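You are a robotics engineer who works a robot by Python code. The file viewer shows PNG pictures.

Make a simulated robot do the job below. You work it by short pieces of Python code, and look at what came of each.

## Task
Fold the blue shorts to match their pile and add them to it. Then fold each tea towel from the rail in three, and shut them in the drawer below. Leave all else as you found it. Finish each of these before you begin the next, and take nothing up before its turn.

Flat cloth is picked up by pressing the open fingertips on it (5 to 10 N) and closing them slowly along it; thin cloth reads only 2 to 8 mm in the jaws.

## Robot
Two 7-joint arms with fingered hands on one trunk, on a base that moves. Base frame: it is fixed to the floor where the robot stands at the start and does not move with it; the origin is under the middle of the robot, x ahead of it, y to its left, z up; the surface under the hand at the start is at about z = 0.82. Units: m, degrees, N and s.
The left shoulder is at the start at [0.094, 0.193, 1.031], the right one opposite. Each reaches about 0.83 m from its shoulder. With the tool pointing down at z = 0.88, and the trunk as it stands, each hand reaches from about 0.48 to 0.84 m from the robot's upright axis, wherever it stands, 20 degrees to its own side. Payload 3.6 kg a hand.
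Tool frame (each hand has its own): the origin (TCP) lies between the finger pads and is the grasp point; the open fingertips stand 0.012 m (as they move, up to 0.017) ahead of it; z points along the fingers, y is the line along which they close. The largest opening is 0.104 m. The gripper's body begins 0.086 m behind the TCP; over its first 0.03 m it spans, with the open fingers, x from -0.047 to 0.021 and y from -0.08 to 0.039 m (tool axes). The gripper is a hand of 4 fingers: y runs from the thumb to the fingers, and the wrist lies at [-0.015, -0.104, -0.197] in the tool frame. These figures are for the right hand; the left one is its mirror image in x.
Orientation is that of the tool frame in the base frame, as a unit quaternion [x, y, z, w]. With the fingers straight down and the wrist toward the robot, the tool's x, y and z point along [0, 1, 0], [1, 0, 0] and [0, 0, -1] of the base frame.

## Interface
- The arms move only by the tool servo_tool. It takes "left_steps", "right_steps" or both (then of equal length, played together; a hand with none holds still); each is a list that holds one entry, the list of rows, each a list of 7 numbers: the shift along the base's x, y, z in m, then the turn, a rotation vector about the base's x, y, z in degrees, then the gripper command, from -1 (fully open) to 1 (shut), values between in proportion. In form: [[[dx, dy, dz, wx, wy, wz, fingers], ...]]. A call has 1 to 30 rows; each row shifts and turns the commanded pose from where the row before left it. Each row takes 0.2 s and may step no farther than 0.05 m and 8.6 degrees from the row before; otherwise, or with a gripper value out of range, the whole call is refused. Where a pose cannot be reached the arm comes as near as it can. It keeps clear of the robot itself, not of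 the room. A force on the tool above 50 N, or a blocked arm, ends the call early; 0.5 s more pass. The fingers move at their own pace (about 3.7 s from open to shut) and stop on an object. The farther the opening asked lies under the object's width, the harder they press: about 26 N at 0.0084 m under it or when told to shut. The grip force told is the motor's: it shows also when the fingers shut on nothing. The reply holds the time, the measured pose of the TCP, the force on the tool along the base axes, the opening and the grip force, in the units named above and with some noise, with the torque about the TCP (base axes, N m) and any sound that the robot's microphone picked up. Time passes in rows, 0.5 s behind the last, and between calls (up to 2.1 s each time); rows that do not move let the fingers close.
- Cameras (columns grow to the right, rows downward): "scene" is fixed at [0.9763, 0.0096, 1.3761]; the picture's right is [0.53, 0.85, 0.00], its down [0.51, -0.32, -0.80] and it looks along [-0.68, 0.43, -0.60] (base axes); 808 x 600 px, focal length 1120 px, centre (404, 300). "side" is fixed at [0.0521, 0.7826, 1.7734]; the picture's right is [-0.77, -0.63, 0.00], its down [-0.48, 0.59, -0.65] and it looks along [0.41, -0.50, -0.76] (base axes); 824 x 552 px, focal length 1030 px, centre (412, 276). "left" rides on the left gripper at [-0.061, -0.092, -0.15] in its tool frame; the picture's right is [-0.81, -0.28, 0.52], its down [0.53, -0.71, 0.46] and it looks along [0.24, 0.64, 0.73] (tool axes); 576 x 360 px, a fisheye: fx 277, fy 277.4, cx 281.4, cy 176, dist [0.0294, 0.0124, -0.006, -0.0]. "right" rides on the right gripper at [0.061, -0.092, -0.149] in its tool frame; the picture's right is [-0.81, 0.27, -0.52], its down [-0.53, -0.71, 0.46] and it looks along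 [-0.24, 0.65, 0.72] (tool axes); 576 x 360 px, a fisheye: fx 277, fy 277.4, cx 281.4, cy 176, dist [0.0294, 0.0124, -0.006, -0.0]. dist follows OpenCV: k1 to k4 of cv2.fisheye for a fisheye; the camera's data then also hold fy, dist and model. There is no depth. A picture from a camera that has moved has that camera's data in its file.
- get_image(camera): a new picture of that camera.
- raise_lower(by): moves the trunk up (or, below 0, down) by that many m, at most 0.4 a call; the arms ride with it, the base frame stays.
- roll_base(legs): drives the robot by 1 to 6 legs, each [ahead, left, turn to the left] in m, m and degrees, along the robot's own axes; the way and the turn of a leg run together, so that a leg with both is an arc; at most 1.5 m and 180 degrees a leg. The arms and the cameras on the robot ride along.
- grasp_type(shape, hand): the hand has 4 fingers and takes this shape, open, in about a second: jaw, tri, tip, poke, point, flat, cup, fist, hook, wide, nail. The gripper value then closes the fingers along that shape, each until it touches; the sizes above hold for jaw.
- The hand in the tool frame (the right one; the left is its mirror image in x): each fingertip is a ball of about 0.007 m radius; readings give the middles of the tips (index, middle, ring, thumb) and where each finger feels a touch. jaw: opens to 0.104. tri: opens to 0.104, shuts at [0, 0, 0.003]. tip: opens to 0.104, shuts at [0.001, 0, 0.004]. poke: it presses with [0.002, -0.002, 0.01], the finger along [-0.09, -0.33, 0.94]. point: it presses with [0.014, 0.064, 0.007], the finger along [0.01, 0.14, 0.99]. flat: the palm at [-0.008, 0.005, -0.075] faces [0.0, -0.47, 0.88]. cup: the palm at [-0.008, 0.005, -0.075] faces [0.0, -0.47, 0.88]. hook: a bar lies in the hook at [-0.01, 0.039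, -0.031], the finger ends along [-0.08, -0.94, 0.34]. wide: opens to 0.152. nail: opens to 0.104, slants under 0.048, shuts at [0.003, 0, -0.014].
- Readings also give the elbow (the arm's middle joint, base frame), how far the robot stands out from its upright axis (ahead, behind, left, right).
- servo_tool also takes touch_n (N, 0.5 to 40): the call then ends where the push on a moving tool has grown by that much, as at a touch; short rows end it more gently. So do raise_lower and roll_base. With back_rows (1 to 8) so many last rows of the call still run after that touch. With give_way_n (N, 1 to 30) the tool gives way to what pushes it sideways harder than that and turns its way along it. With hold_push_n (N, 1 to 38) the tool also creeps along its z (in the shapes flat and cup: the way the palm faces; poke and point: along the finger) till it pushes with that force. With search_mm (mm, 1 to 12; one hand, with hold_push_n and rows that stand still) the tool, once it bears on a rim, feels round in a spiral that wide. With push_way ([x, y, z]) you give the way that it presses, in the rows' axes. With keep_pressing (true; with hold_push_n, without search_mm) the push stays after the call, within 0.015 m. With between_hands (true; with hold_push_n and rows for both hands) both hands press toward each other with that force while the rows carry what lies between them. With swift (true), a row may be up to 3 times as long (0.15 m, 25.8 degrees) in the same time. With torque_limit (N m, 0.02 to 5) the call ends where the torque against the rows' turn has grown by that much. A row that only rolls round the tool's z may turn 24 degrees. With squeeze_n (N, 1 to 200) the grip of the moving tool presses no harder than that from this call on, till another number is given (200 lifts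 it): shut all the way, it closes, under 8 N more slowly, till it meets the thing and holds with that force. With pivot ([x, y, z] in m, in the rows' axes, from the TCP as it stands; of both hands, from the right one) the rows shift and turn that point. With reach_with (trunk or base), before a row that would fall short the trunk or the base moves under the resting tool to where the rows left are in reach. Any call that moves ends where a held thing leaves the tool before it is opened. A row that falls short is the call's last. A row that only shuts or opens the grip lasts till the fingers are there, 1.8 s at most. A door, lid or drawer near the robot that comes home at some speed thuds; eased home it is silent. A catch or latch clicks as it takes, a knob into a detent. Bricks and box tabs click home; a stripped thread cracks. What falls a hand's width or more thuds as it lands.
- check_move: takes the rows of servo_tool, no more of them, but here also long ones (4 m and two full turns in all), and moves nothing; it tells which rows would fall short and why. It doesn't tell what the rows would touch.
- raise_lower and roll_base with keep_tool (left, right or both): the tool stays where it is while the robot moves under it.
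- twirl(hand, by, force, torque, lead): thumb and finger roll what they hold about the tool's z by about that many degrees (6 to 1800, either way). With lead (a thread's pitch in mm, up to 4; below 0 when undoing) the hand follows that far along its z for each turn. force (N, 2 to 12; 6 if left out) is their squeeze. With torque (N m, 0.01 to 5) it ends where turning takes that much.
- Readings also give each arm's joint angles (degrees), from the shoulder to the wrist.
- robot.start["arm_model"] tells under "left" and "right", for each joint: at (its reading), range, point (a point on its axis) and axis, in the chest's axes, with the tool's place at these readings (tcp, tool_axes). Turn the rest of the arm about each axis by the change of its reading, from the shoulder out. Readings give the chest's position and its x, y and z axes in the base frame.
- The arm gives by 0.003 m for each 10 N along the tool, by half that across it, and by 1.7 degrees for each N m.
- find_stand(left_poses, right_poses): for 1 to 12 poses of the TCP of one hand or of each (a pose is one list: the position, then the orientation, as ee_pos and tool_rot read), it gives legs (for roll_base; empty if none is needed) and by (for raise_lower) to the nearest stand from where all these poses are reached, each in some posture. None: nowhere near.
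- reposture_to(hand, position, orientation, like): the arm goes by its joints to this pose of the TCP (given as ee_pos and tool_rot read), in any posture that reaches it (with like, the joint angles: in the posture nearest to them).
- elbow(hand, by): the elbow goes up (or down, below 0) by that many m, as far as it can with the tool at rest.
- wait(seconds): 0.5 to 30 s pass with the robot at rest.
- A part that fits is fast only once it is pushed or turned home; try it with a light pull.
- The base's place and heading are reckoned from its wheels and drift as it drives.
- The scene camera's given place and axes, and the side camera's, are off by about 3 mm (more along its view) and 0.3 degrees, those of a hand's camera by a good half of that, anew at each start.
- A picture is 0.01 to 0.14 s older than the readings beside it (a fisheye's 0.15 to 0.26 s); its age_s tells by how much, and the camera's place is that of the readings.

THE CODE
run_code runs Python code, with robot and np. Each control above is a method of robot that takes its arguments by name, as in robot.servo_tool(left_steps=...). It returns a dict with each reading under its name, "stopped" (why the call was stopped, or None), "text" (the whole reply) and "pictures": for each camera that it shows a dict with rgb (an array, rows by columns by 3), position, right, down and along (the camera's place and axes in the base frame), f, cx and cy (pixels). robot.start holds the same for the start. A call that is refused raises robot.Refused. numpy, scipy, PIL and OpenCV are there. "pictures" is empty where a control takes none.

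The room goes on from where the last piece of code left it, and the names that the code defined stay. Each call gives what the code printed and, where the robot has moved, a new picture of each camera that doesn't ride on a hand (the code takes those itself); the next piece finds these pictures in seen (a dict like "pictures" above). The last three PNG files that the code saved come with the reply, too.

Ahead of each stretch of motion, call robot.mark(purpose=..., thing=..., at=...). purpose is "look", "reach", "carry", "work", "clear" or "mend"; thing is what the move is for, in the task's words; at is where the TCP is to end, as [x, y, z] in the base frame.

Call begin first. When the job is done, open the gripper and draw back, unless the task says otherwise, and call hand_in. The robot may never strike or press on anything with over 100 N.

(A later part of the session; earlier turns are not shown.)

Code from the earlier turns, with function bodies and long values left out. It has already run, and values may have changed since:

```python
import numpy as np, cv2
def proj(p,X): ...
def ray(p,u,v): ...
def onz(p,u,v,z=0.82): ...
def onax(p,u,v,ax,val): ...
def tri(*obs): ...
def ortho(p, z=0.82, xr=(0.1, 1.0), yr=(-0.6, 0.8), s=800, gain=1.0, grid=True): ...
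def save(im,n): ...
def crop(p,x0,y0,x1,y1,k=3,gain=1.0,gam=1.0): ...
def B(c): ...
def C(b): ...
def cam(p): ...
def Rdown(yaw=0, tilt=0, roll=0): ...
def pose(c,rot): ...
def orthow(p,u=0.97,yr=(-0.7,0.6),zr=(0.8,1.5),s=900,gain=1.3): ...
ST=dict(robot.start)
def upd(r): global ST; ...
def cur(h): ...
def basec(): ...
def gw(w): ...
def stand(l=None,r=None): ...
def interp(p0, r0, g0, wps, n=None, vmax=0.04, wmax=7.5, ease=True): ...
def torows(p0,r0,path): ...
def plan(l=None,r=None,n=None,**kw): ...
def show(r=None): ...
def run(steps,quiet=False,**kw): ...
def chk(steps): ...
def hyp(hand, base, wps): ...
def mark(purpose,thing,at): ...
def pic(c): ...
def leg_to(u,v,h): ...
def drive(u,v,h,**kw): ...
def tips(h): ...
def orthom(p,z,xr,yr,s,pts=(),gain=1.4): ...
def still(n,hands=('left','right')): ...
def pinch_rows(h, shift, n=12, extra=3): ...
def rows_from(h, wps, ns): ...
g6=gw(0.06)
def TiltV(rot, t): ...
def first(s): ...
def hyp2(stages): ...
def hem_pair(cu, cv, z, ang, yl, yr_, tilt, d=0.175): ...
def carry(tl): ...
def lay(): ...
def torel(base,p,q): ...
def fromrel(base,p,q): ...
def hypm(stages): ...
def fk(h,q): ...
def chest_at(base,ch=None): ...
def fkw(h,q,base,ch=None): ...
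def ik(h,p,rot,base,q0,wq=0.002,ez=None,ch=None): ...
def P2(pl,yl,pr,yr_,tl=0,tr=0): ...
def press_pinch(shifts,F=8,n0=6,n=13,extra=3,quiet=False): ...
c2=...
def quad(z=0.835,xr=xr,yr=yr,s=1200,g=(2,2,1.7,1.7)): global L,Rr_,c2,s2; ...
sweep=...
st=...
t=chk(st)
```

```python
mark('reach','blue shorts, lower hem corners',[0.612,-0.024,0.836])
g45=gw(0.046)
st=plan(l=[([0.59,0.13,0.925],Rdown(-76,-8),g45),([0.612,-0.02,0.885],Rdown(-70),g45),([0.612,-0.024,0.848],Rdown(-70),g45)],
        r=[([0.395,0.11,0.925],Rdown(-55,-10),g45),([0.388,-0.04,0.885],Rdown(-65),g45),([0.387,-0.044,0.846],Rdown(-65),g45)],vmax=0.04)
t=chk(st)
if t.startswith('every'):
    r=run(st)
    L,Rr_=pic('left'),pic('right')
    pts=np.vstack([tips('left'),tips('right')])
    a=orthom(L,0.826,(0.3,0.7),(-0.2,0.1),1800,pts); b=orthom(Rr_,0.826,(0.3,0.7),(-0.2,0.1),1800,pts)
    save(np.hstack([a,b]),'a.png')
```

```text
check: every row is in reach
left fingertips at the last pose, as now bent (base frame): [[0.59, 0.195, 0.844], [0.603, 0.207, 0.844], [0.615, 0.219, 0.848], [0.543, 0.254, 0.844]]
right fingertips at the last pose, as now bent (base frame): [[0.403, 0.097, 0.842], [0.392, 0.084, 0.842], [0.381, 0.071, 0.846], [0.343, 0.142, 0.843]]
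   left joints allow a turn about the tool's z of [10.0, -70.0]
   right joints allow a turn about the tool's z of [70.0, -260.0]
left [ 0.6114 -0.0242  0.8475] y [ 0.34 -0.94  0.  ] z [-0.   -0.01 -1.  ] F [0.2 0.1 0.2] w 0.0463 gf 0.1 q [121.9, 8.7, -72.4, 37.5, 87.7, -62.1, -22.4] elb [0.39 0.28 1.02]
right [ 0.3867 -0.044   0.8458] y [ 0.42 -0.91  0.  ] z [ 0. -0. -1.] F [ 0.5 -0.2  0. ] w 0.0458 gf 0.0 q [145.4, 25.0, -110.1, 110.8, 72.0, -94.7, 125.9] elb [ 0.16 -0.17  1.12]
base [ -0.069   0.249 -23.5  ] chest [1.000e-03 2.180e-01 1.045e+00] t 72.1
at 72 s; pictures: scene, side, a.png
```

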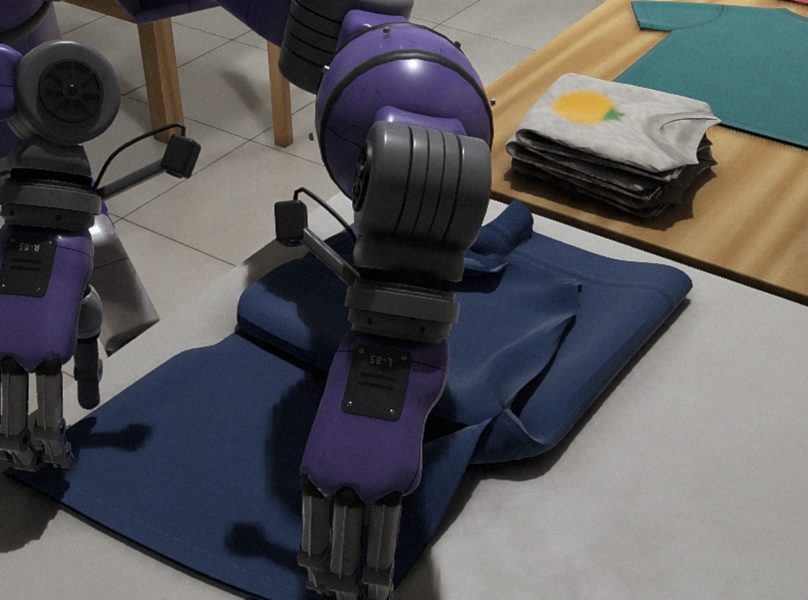

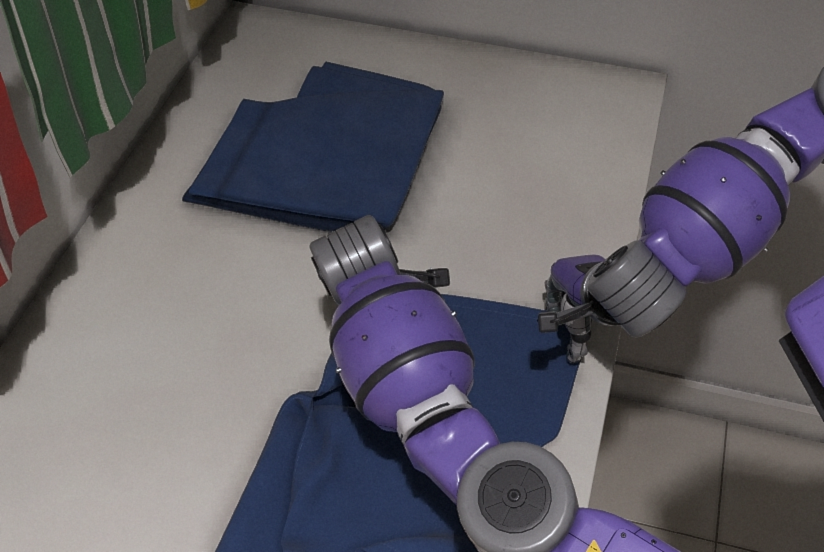

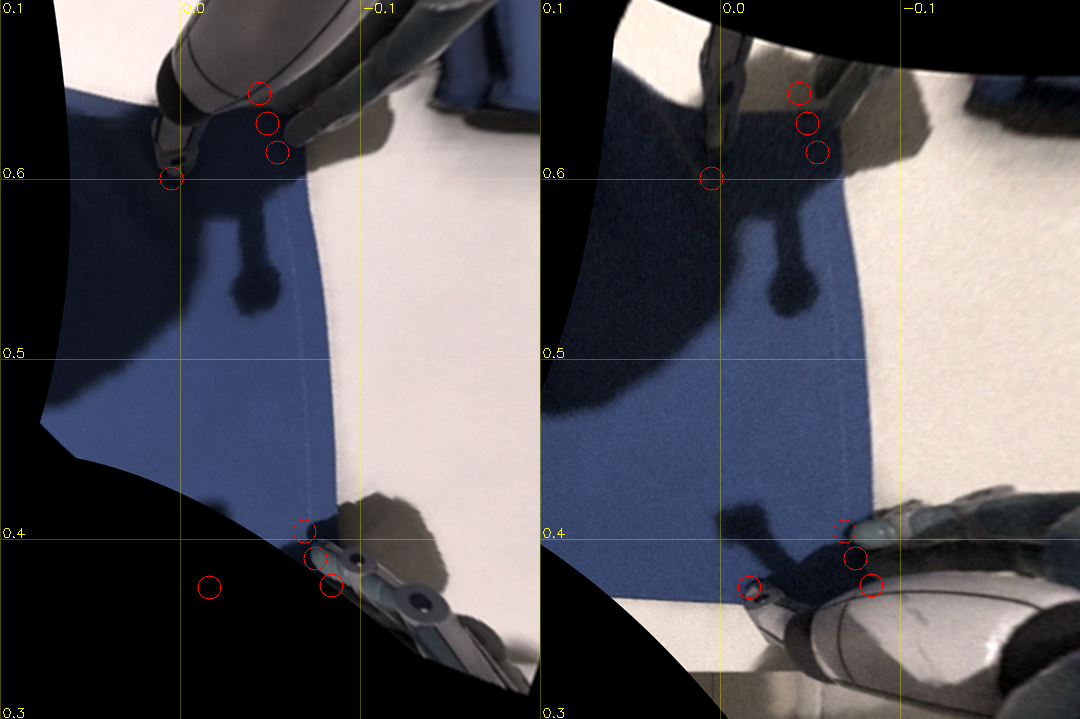

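```python
mark('work','blue shorts, pinch the lower hem',[0.612,-0.026,0.834])
r=press_pinch({'left':[0,-0.002,0],'right':[0,0,0]},F=7,n0=7,n=11)
mark('work','blue shorts, fold the lower leg over to the waist',[0.612,0.0,0.90])
st=plan(l=[([0.612,-0.024,0.868],Rdown(-70),1),([0.613,0.0,0.905],Rdown(-70),1)],
        r=[([0.385,-0.038,0.868],Rdown(-65),1),([0.383,-0.008,0.905],Rdown(-63),1)],vmax=0.018)
r=run(st)
L,Rr_=pic('left'),pic('right'); c2=pic('scene')
save(crop(c2,0,180,720,600,2,2.6),'b.png')
```

```text
left_mean force [-1.06, 0.38, 7.13]
   right_mean force [1.16, 0.72, 7.57]
   left joints allow a turn about the tool's z of [0.0, -60.0]
   right joints allow a turn about the tool's z of [90.0, -260.0]
left [ 0.6115 -0.027   0.8329] y [ 0.34 -0.94  0.01] z [-0.   -0.01 -1.  ] F [-0.7  0.5  7.1] w 0.0074 gf 26.2 q [120.4, 7.9, -71.9, 36.4, 87.0, -60.6, -23.5] elb [0.38 0.28 1.01]
right [ 0.3877 -0.0432  0.8323] y [ 0.43 -0.9   0.01] z [ 0.01 -0.01 -1.  ] F [2.5 1.  8. ] w 0.0055 gf 26.6 q [143.5, 24.6, -110.7, 110.9, 69.6, -94.4, 127.2] elb [ 0.16 -0.17  1.11]
base [ -0.069   0.249 -23.5  ] chest [0.    0.218 1.045] t 78.8
STOPPED: stopped in row 5 (right hand): the held thing left the tool; the commanded pose is now the measured one
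   left joints allow a turn about the tool's z of [10.0, -60.0]
   right joints allow a turn about the tool's z of [90.0, -260.0]
   stopped in row 5 (right hand) the held thing left the tool; the commanded pose is now the measured one
left [ 0.6121 -0.0216  0.8709] y [ 0.34 -0.94 -0.01] z [-0.    0.01 -1.  ] F [ 0.1  0.1 -0.5] w 0.0072 gf 26.1 q [124.0, 8.2, -70.9, 36.8, 86.4, -65.0, -21.7] elb [0.39 0.28 1.03]
right [ 0.3831 -0.0352  0.8722] y [ 0.42 -0.91 -0.  ] z [-0.  0. -1.] F [ 0.3 -0.  -0.2] w 0.0 gf 9.2 q [146.8, 25.0, -106.5, 111.1, 74.8, -97.8, 124.8] elb [ 0.15 -0.17  1.13]
base [ -0.069   0.249 -23.5  ] chest [1.000e-03 2.180e-01 1.044e+00] t 80.2
at 80 s; pictures: scene, side, b.png
```

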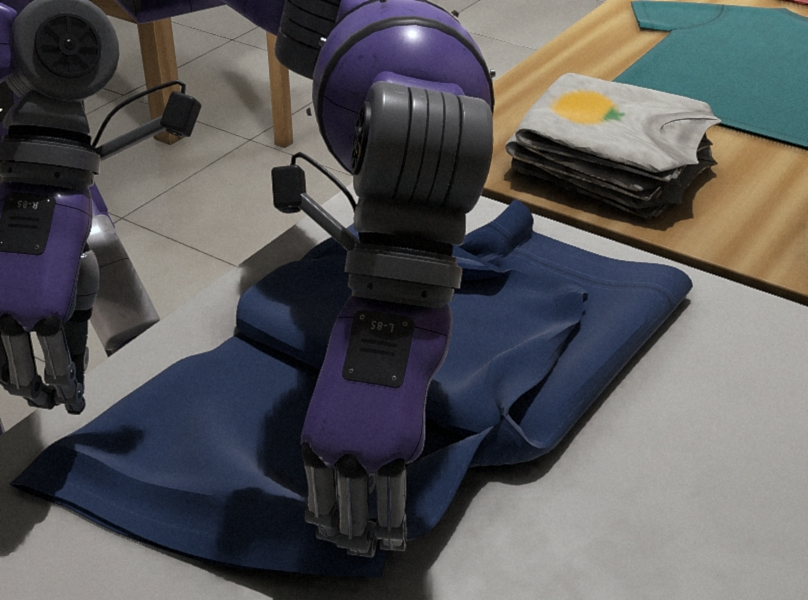

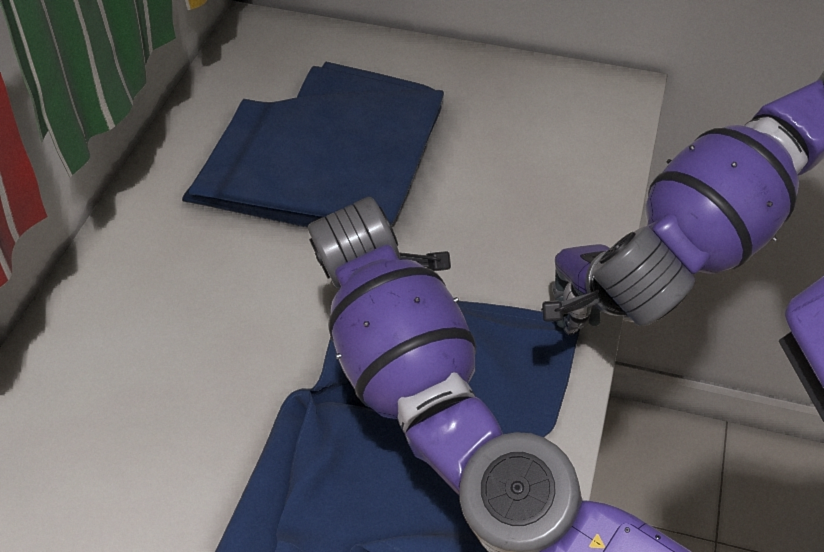

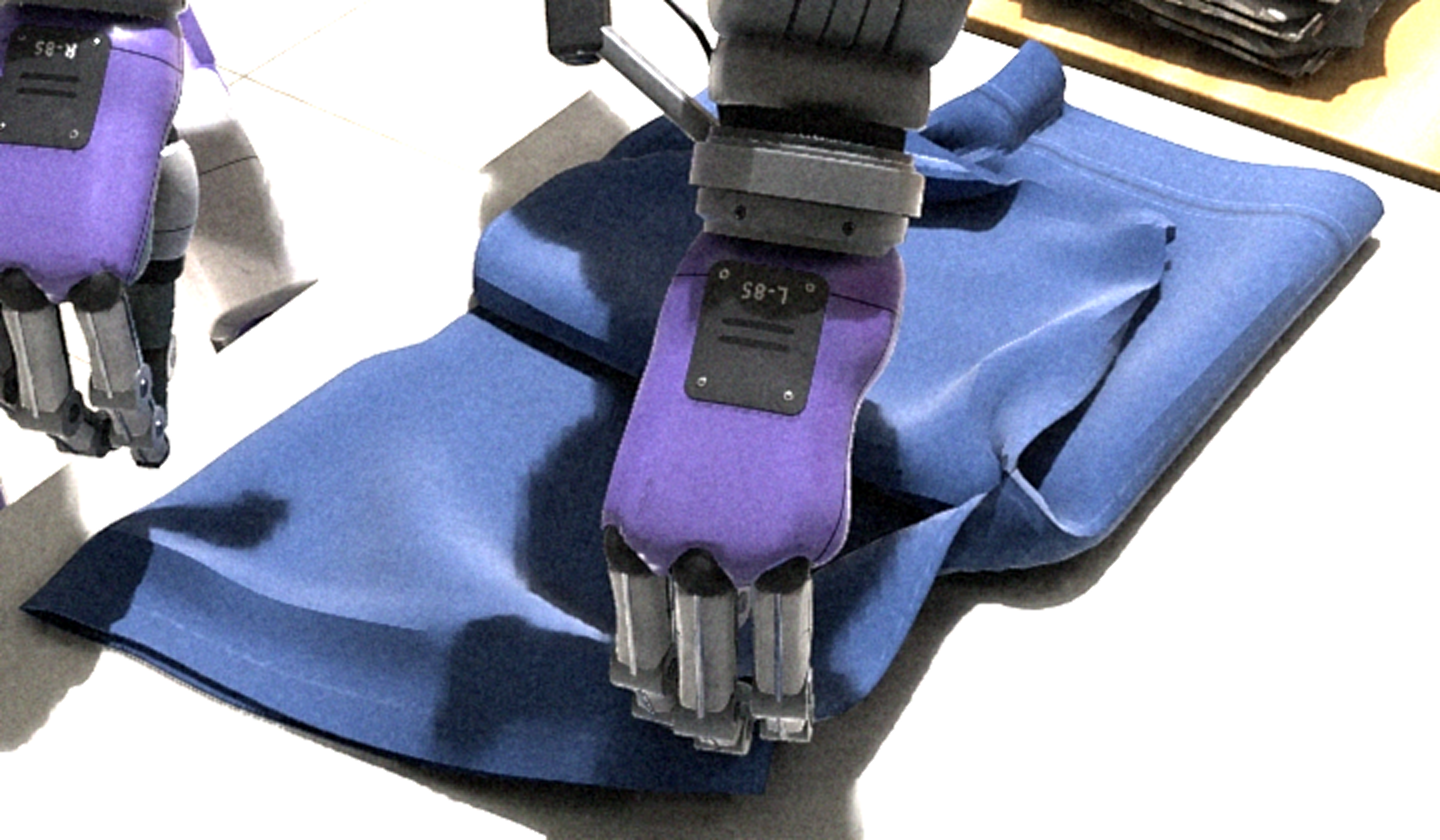

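```python
save(quad(z=0.828,xr=(0.3,0.7),yr=(-0.2,0.2),s=1700),'a.png')
print(ST['right_fingertips'])
```

```text
[[0.0059, 0.0099, 0.0048], [-0.011, 0.0055, 0.0033], [-0.0284, 0.0007, 0.0], [0.0005, -0.0009, 0.002]]
at 80 s; pictures: a.png
```

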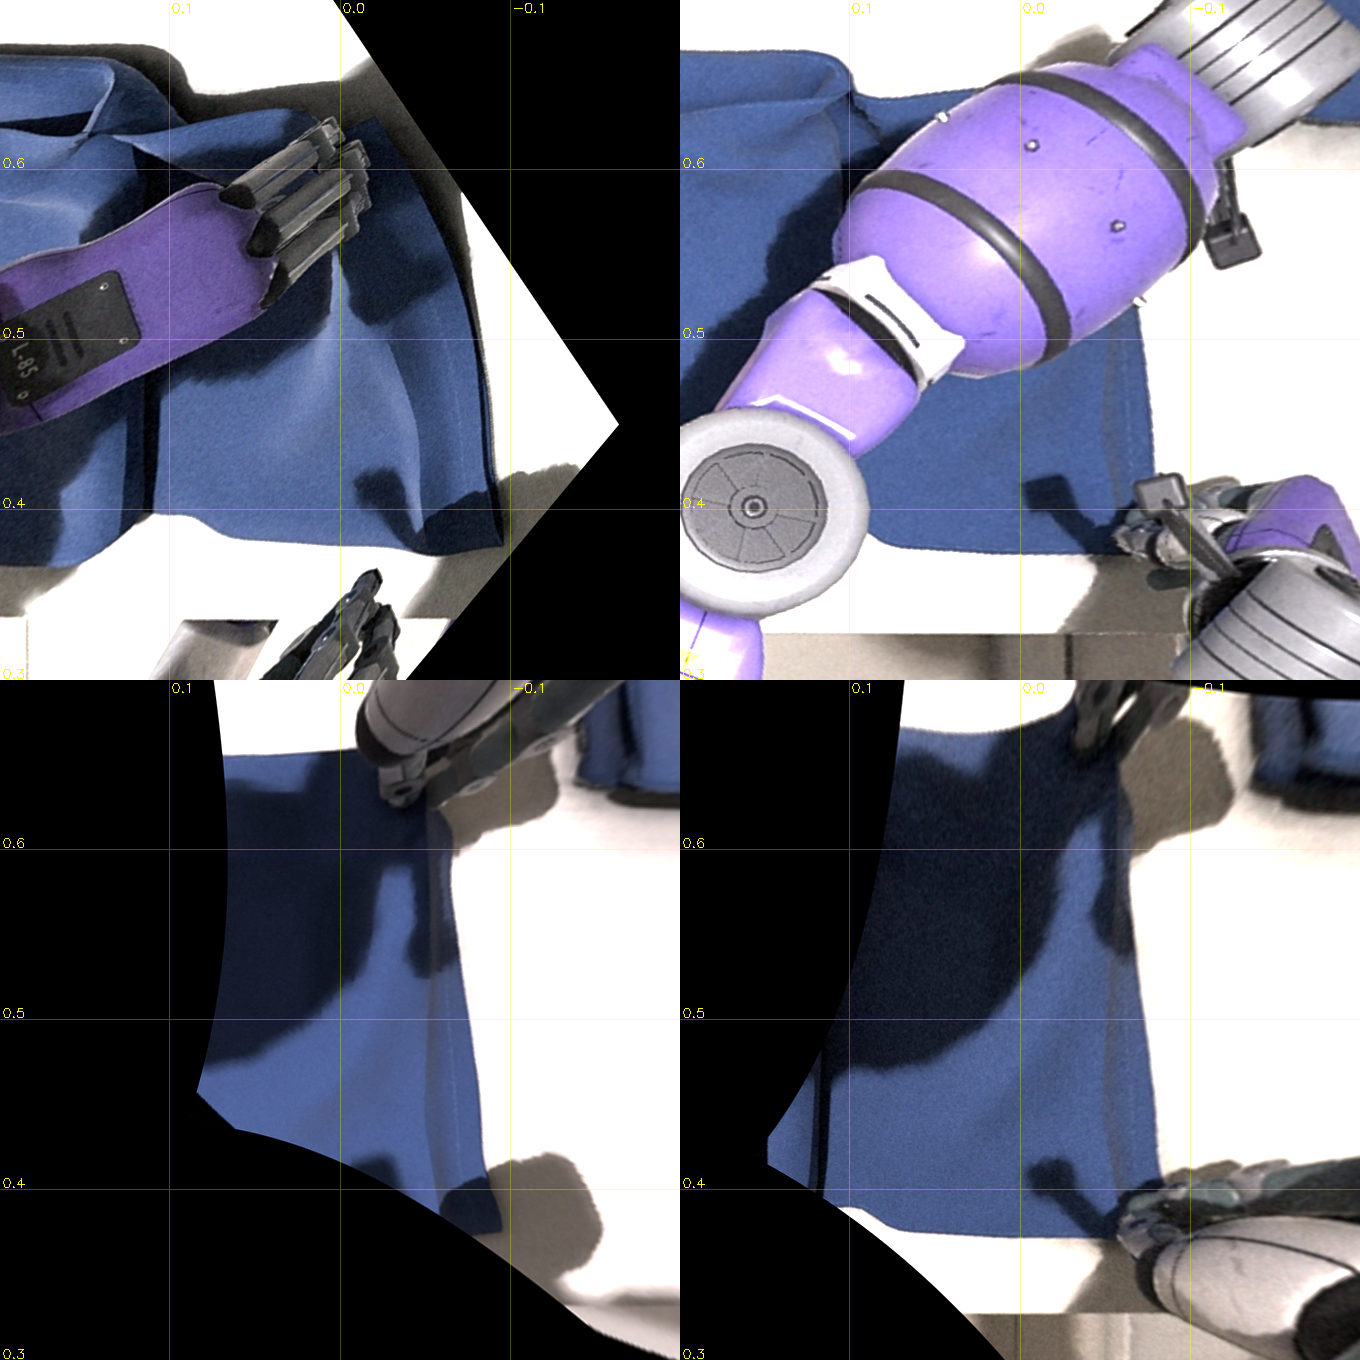

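```python
mark('mend','blue shorts, pinch the outer hem corner again',[0.402,-0.044,0.833])
st={'right_steps':rows_from('right',[([0.398,-0.042,0.868],Rdown(-71),gw(0.062)),([0.402,-0.044,0.843],Rdown(-72),gw(0.062))],[10,3])}
r=run(st,quiet=True)
r=press_pinch({'right':[0,0,0]},F=7,n0=5,n=13)
mark('work','blue shorts, fold the lower leg over to the waist',[0.612,0.0,0.90])
st=plan(l=[([0.612,-0.018,0.88],Rdown(-70),1),([0.613,0.0,0.905],Rdown(-70),1)],
        r=[([0.401,-0.038,0.868],Rdown(-71),1),([0.399,-0.008,0.908],Rdown(-68),1)],vmax=0.016)
r=run(st)
L,Rr_=pic('left'),pic('right'); c2=pic('scene')
save(crop(c2,0,180,720,600,2,2.6),'b.png')
```

```text
left_mean force [0.2, 0.1, -0.27]
   right_mean force [0.82, 0.01, 5.94]
   right joints allow a turn about the tool's z of [60.0, -260.0]
left [ 0.6119 -0.0217  0.8711] y [ 0.34 -0.94 -0.01] z [-0.    0.01 -1.  ] F [ 0.6 -0.1 -0.2] w 0.0072 gf 25.7 q [124.0, 8.2, -70.9, 36.7, 86.4, -65.0, -21.7] elb [0.39 0.28 1.03]
right [ 0.4018 -0.0446  0.8331] y [ 0.31 -0.95  0.01] z [ 0. -0. -1.] F [-0.8 -0.3  6.6] w 0.0091 gf 25.5 q [141.1, 21.7, -108.3, 104.1, 71.6, -98.3, 129.4] elb [ 0.17 -0.16  1.1 ]
base [ -0.069   0.249 -23.5  ] chest [1.000e-03 2.180e-01 1.045e+00] t 90.4
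   left joints allow a turn about the tool's z of [10.0, -50.0]
   right joints allow a turn about the tool's z of [90.0, -260.0]
left [6.137e-01 1.000e-04 9.047e-01] y [ 0.34 -0.94 -0.01] z [-0.    0.01 -1.  ] F [ 0.1 -0.2 -0.5] w 0.0072 gf 26.3 q [126.3, 12.5, -69.6, 42.2, 86.5, -68.9, -19.6] elb [0.39 0.3  1.04]
right [ 0.399  -0.0072  0.9044] y [ 0.37 -0.93 -0.  ] z [-0.01 -0.   -1.  ] F [ 0.8 -0.2 -0.6] w 0.0072 gf 25.7 q [148.0, 18.5, -102.1, 103.9, 79.4, -103.2, 125.3] elb [ 0.17 -0.14  1.14]
base [ -0.069   0.249 -23.5  ] chest [1.000e-03 2.180e-01 1.044e+00] t 92.6
at 93 s; pictures: scene, side, b.png
```

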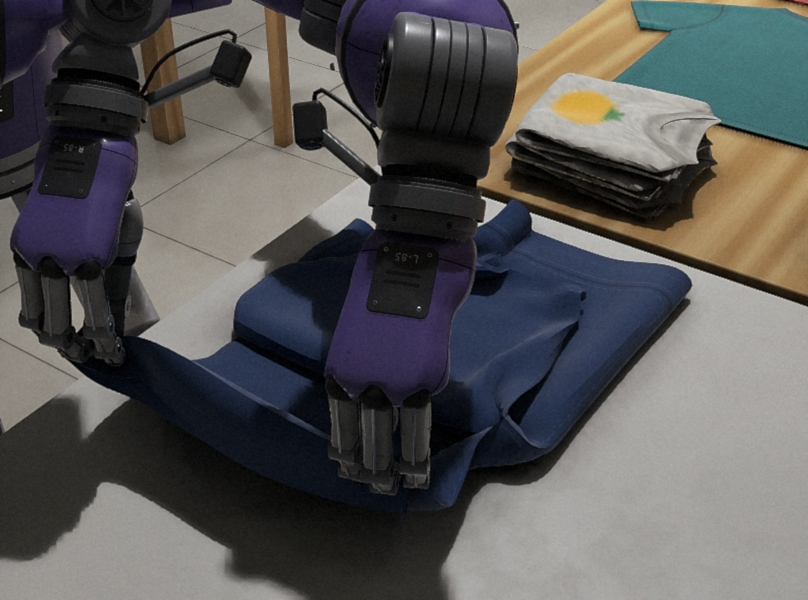

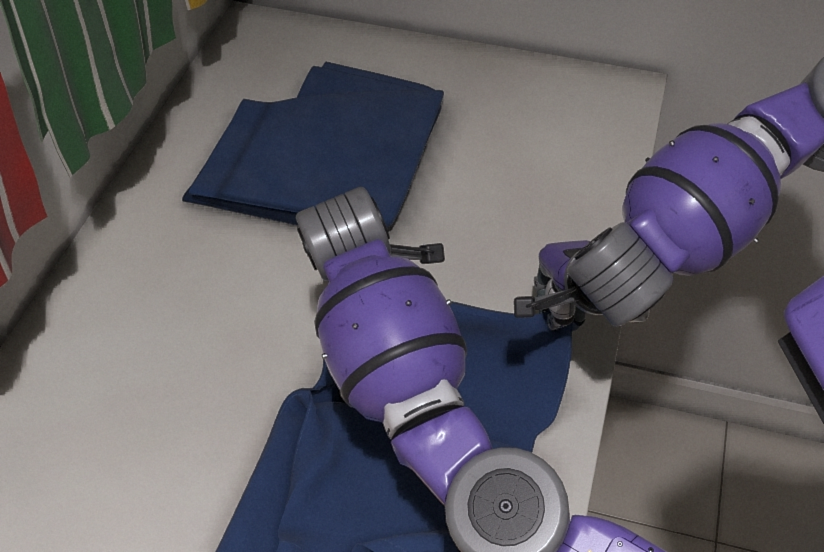

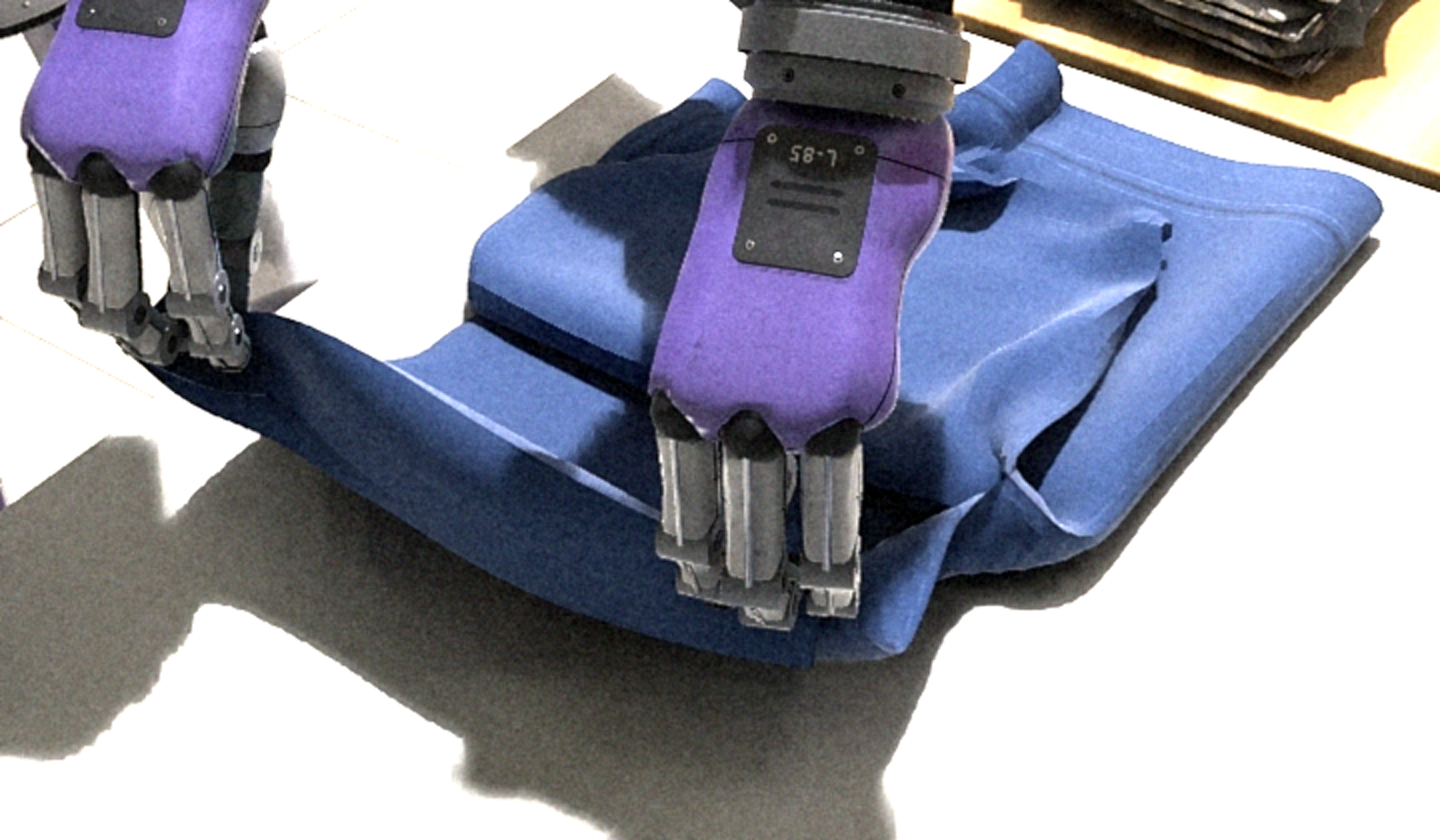

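```python
mark('work','blue shorts, fold the lower leg over to the waist',[0.612,0.243,0.868])
st=plan(l=[([0.612,0.065,0.95],Rdown(-70),1),([0.61,0.165,0.945],Rdown(-70),1),([0.608,0.243,0.872],Rdown(-70),1)],
        r=[([0.398,0.06,0.955],Rdown(-62),1),([0.396,0.165,0.948],Rdown(-53),1),([0.394,0.243,0.868],Rdown(-45),1)],vmax=0.026)
t=chk(st)
if t.startswith('every'):
    r=run(st)
    save(quad(z=0.845),'a.png'); save(crop(c2,0,180,720,600,2,2.6),'b.png')
```

```text
check: every row is in reach
left fingertips at the last pose, as now bent (base frame): [[0.46, 0.457, 0.869], [0.471, 0.47, 0.87], [0.481, 0.484, 0.871], [0.454, 0.471, 0.872]]
right fingertips at the last pose, as now bent (base frame): [[0.275, 0.385, 0.864], [0.265, 0.367, 0.866], [0.258, 0.353, 0.868], [0.262, 0.384, 0.869]]
   left joints allow a turn about the tool's z of [40.0, -120.0]
   right joints allow a turn about the tool's z of [10.0, -190.0]
left [0.6081 0.2428 0.8723] y [ 0.34 -0.94  0.  ] z [-0.   -0.01 -1.  ] F [-0.3 -0.1 -0.1] w 0.0072 gf 26.4 q [114.2, 54.4, -64.3, 79.8, 95.6, -70.2, -24.9] elb [0.37 0.53 1.  ]
right [0.3946 0.2422 0.8679] y [ 0.71 -0.71 -0.01] z [ 0.    0.01 -1.  ] F [ 1.1 -0.6  0.2] w 0.0072 gf 26.5 q [142.8, -15.6, -96.3, 92.1, 76.5, -101.3, 127.2] elb [0.24 0.03 1.11]
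base [ -0.069   0.249 -23.5  ] chest [1.000e-03 2.170e-01 1.045e+00] t 96.8
at 97 s; pictures: scene, side, a.png, b.png
```

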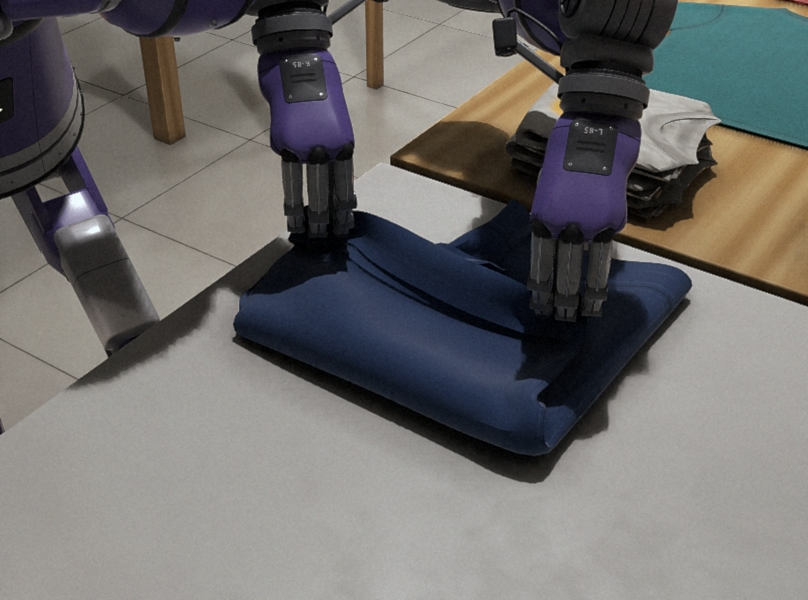

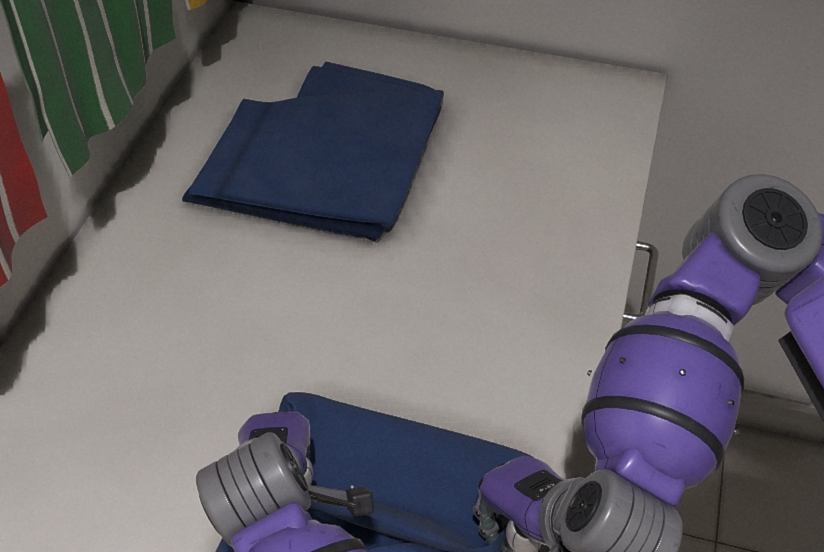

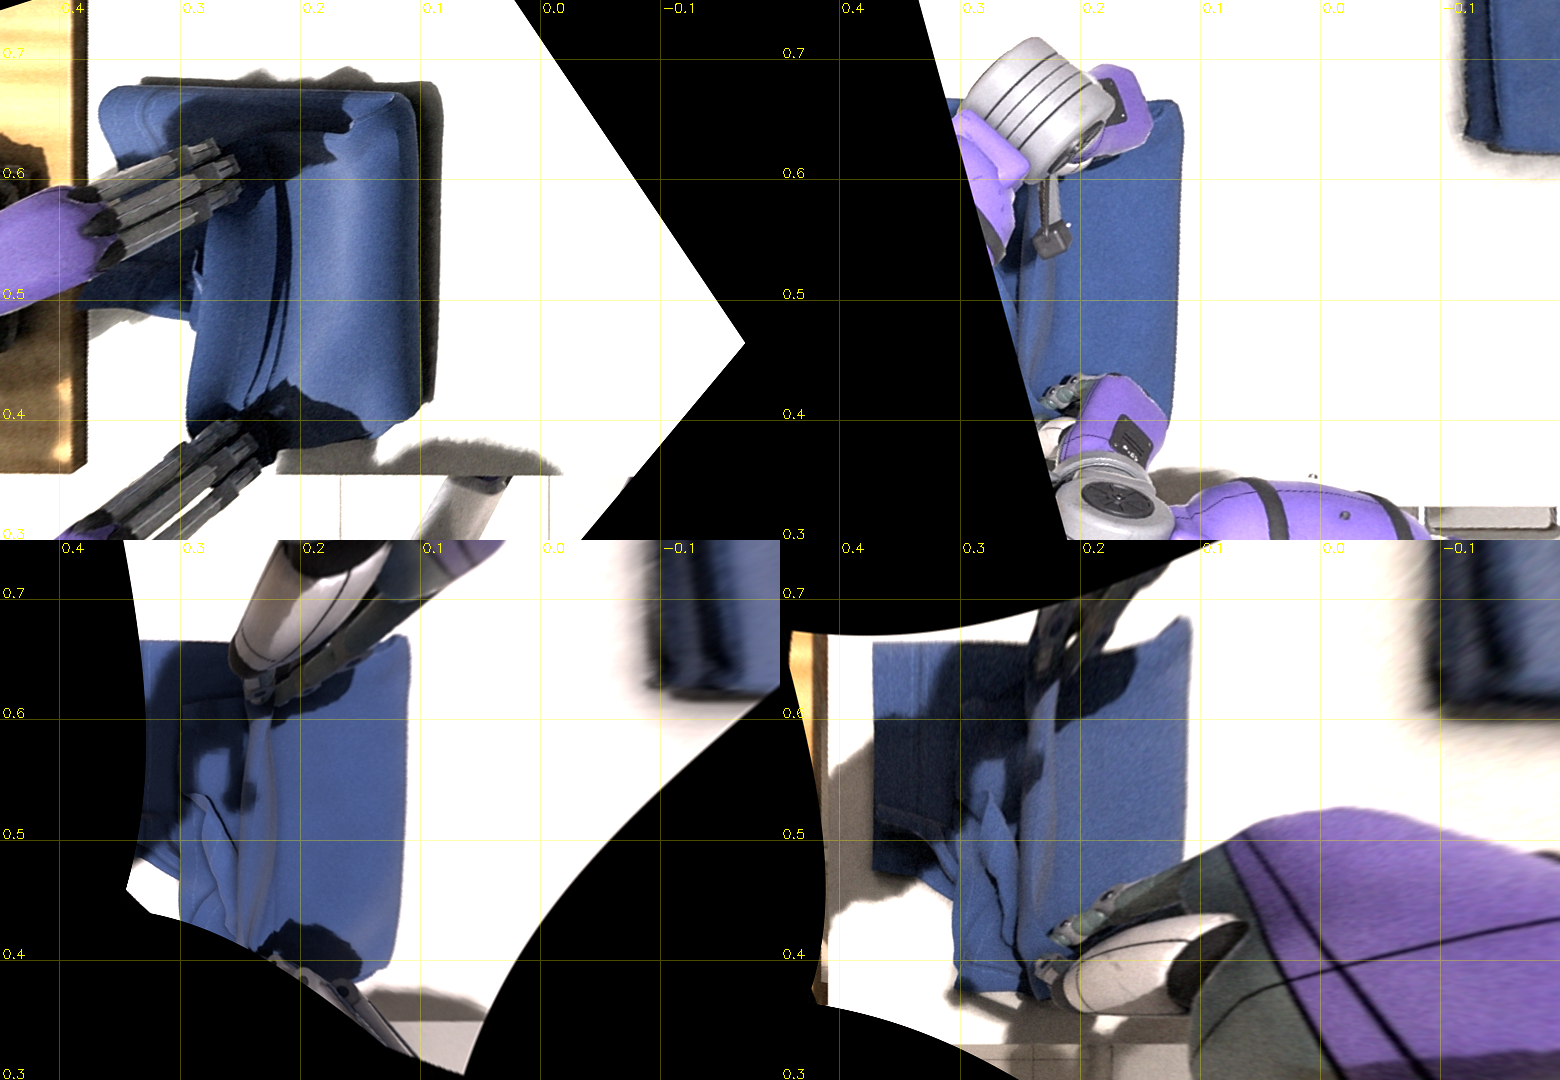

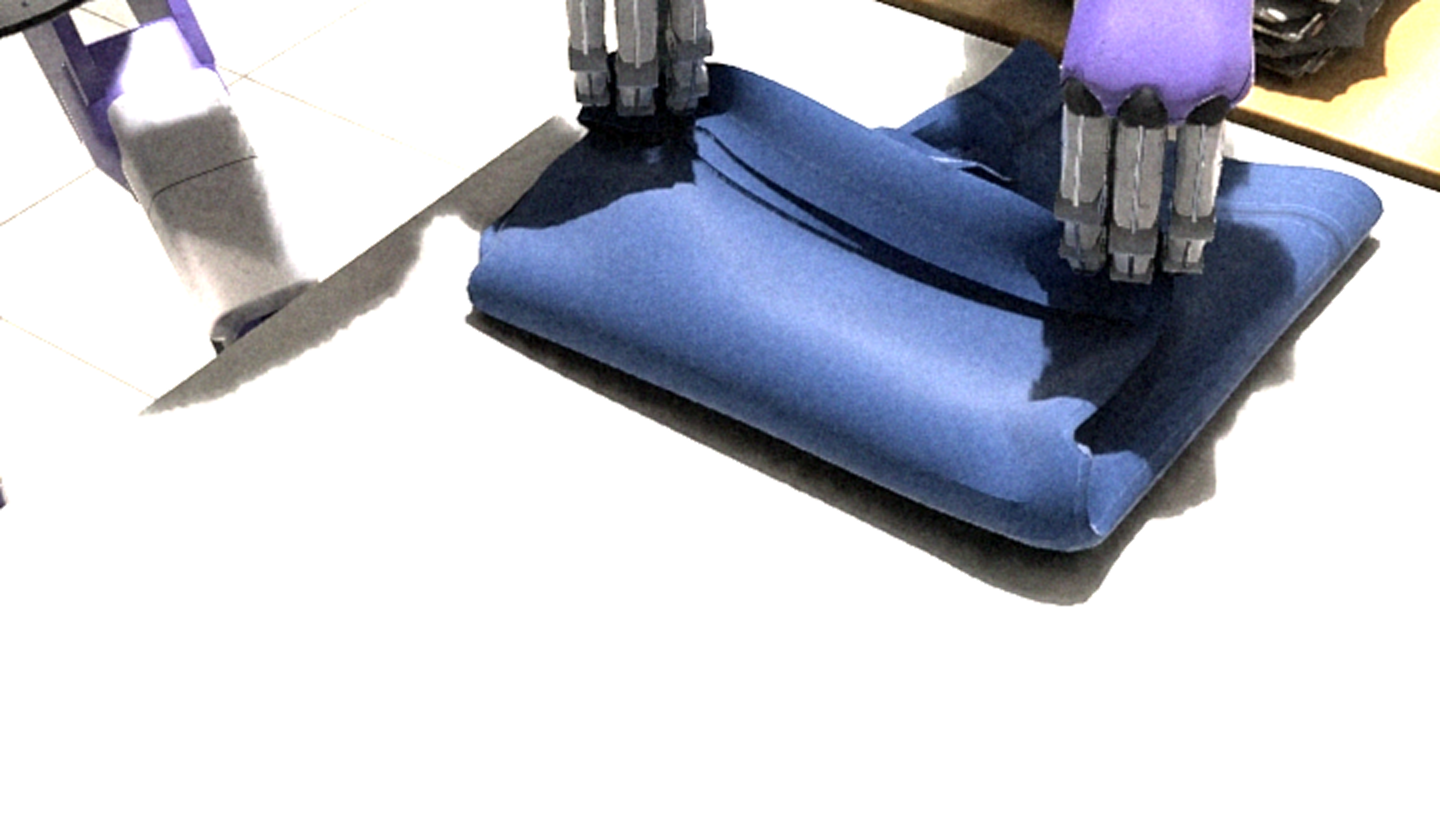

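```python
mark('clear','blue shorts, let the lower hem go',[0.60,0.335,0.93])
st={'left_steps':rows_from('left',[([0.60,0.238,0.872],Rdown(-74,-14),gw(0.045)),([0.598,0.242,0.871],Rdown(-78,-22),gw(0.055)),([0.598,0.34,0.868],Rdown(-78,-22),g6),([0.60,0.338,0.93],Rdown(-78,-15),g6)],[7,2,8,3]),
    'right_steps':rows_from('right',[([0.394,0.236,0.866],Rdown(-48,-14),gw(0.045)),([0.394,0.238,0.865],Rdown(-50,-24),gw(0.055)),([0.395,0.318,0.862],Rdown(-45,-28),g6),([0.40,0.31,0.93],Rdown(-45,-24),g6)],[7,2,8,3])}
t=chk(st)
if t.startswith('every'):
    r=run(st)
    save(quad(z=0.84),'a.png'); save(crop(c2,0,180,720,600,2,2.6),'b.png')
```

```text
check: every row is in reach
left fingertips at the last pose, as now bent (base frame): [[0.411, 0.541, 0.924], [0.424, 0.553, 0.926], [0.436, 0.565, 0.928], [0.409, 0.555, 0.931]]
right fingertips at the last pose, as now bent (base frame): [[0.25, 0.45, 0.921], [0.241, 0.432, 0.924], [0.234, 0.418, 0.927], [0.239, 0.448, 0.931]]
   left joints allow a turn about the tool's z of [40.0, -40.0]
   right joints allow a turn about the tool's z of [0.0, -160.0]
left [0.5995 0.338  0.9304] y [ 0.19 -0.95 -0.26] z [-0.05  0.25 -0.97] F [ 0.   0.1 -0.3] w 0.0605 gf 0.1 q [126.7, 54.7, -67.4, 70.1, 96.3, -94.7, -38.1] elb [0.37 0.53 1.05]
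right [0.3991 0.3101 0.9294] y [ 0.65 -0.65 -0.41] z [-0.29  0.28 -0.91] F [1.  0.7 0. ] w 0.0595 gf 0.0 q [148.2, -21.1, -89.7, 67.4, 99.5, -95.5, 109.7] elb [0.23 0.06 1.14]
base [ -0.069   0.249 -23.5  ] chest [1.000e-03 2.170e-01 1.044e+00] t 101.8
at 102 s; pictures: scene, side, a.png, b.png
```

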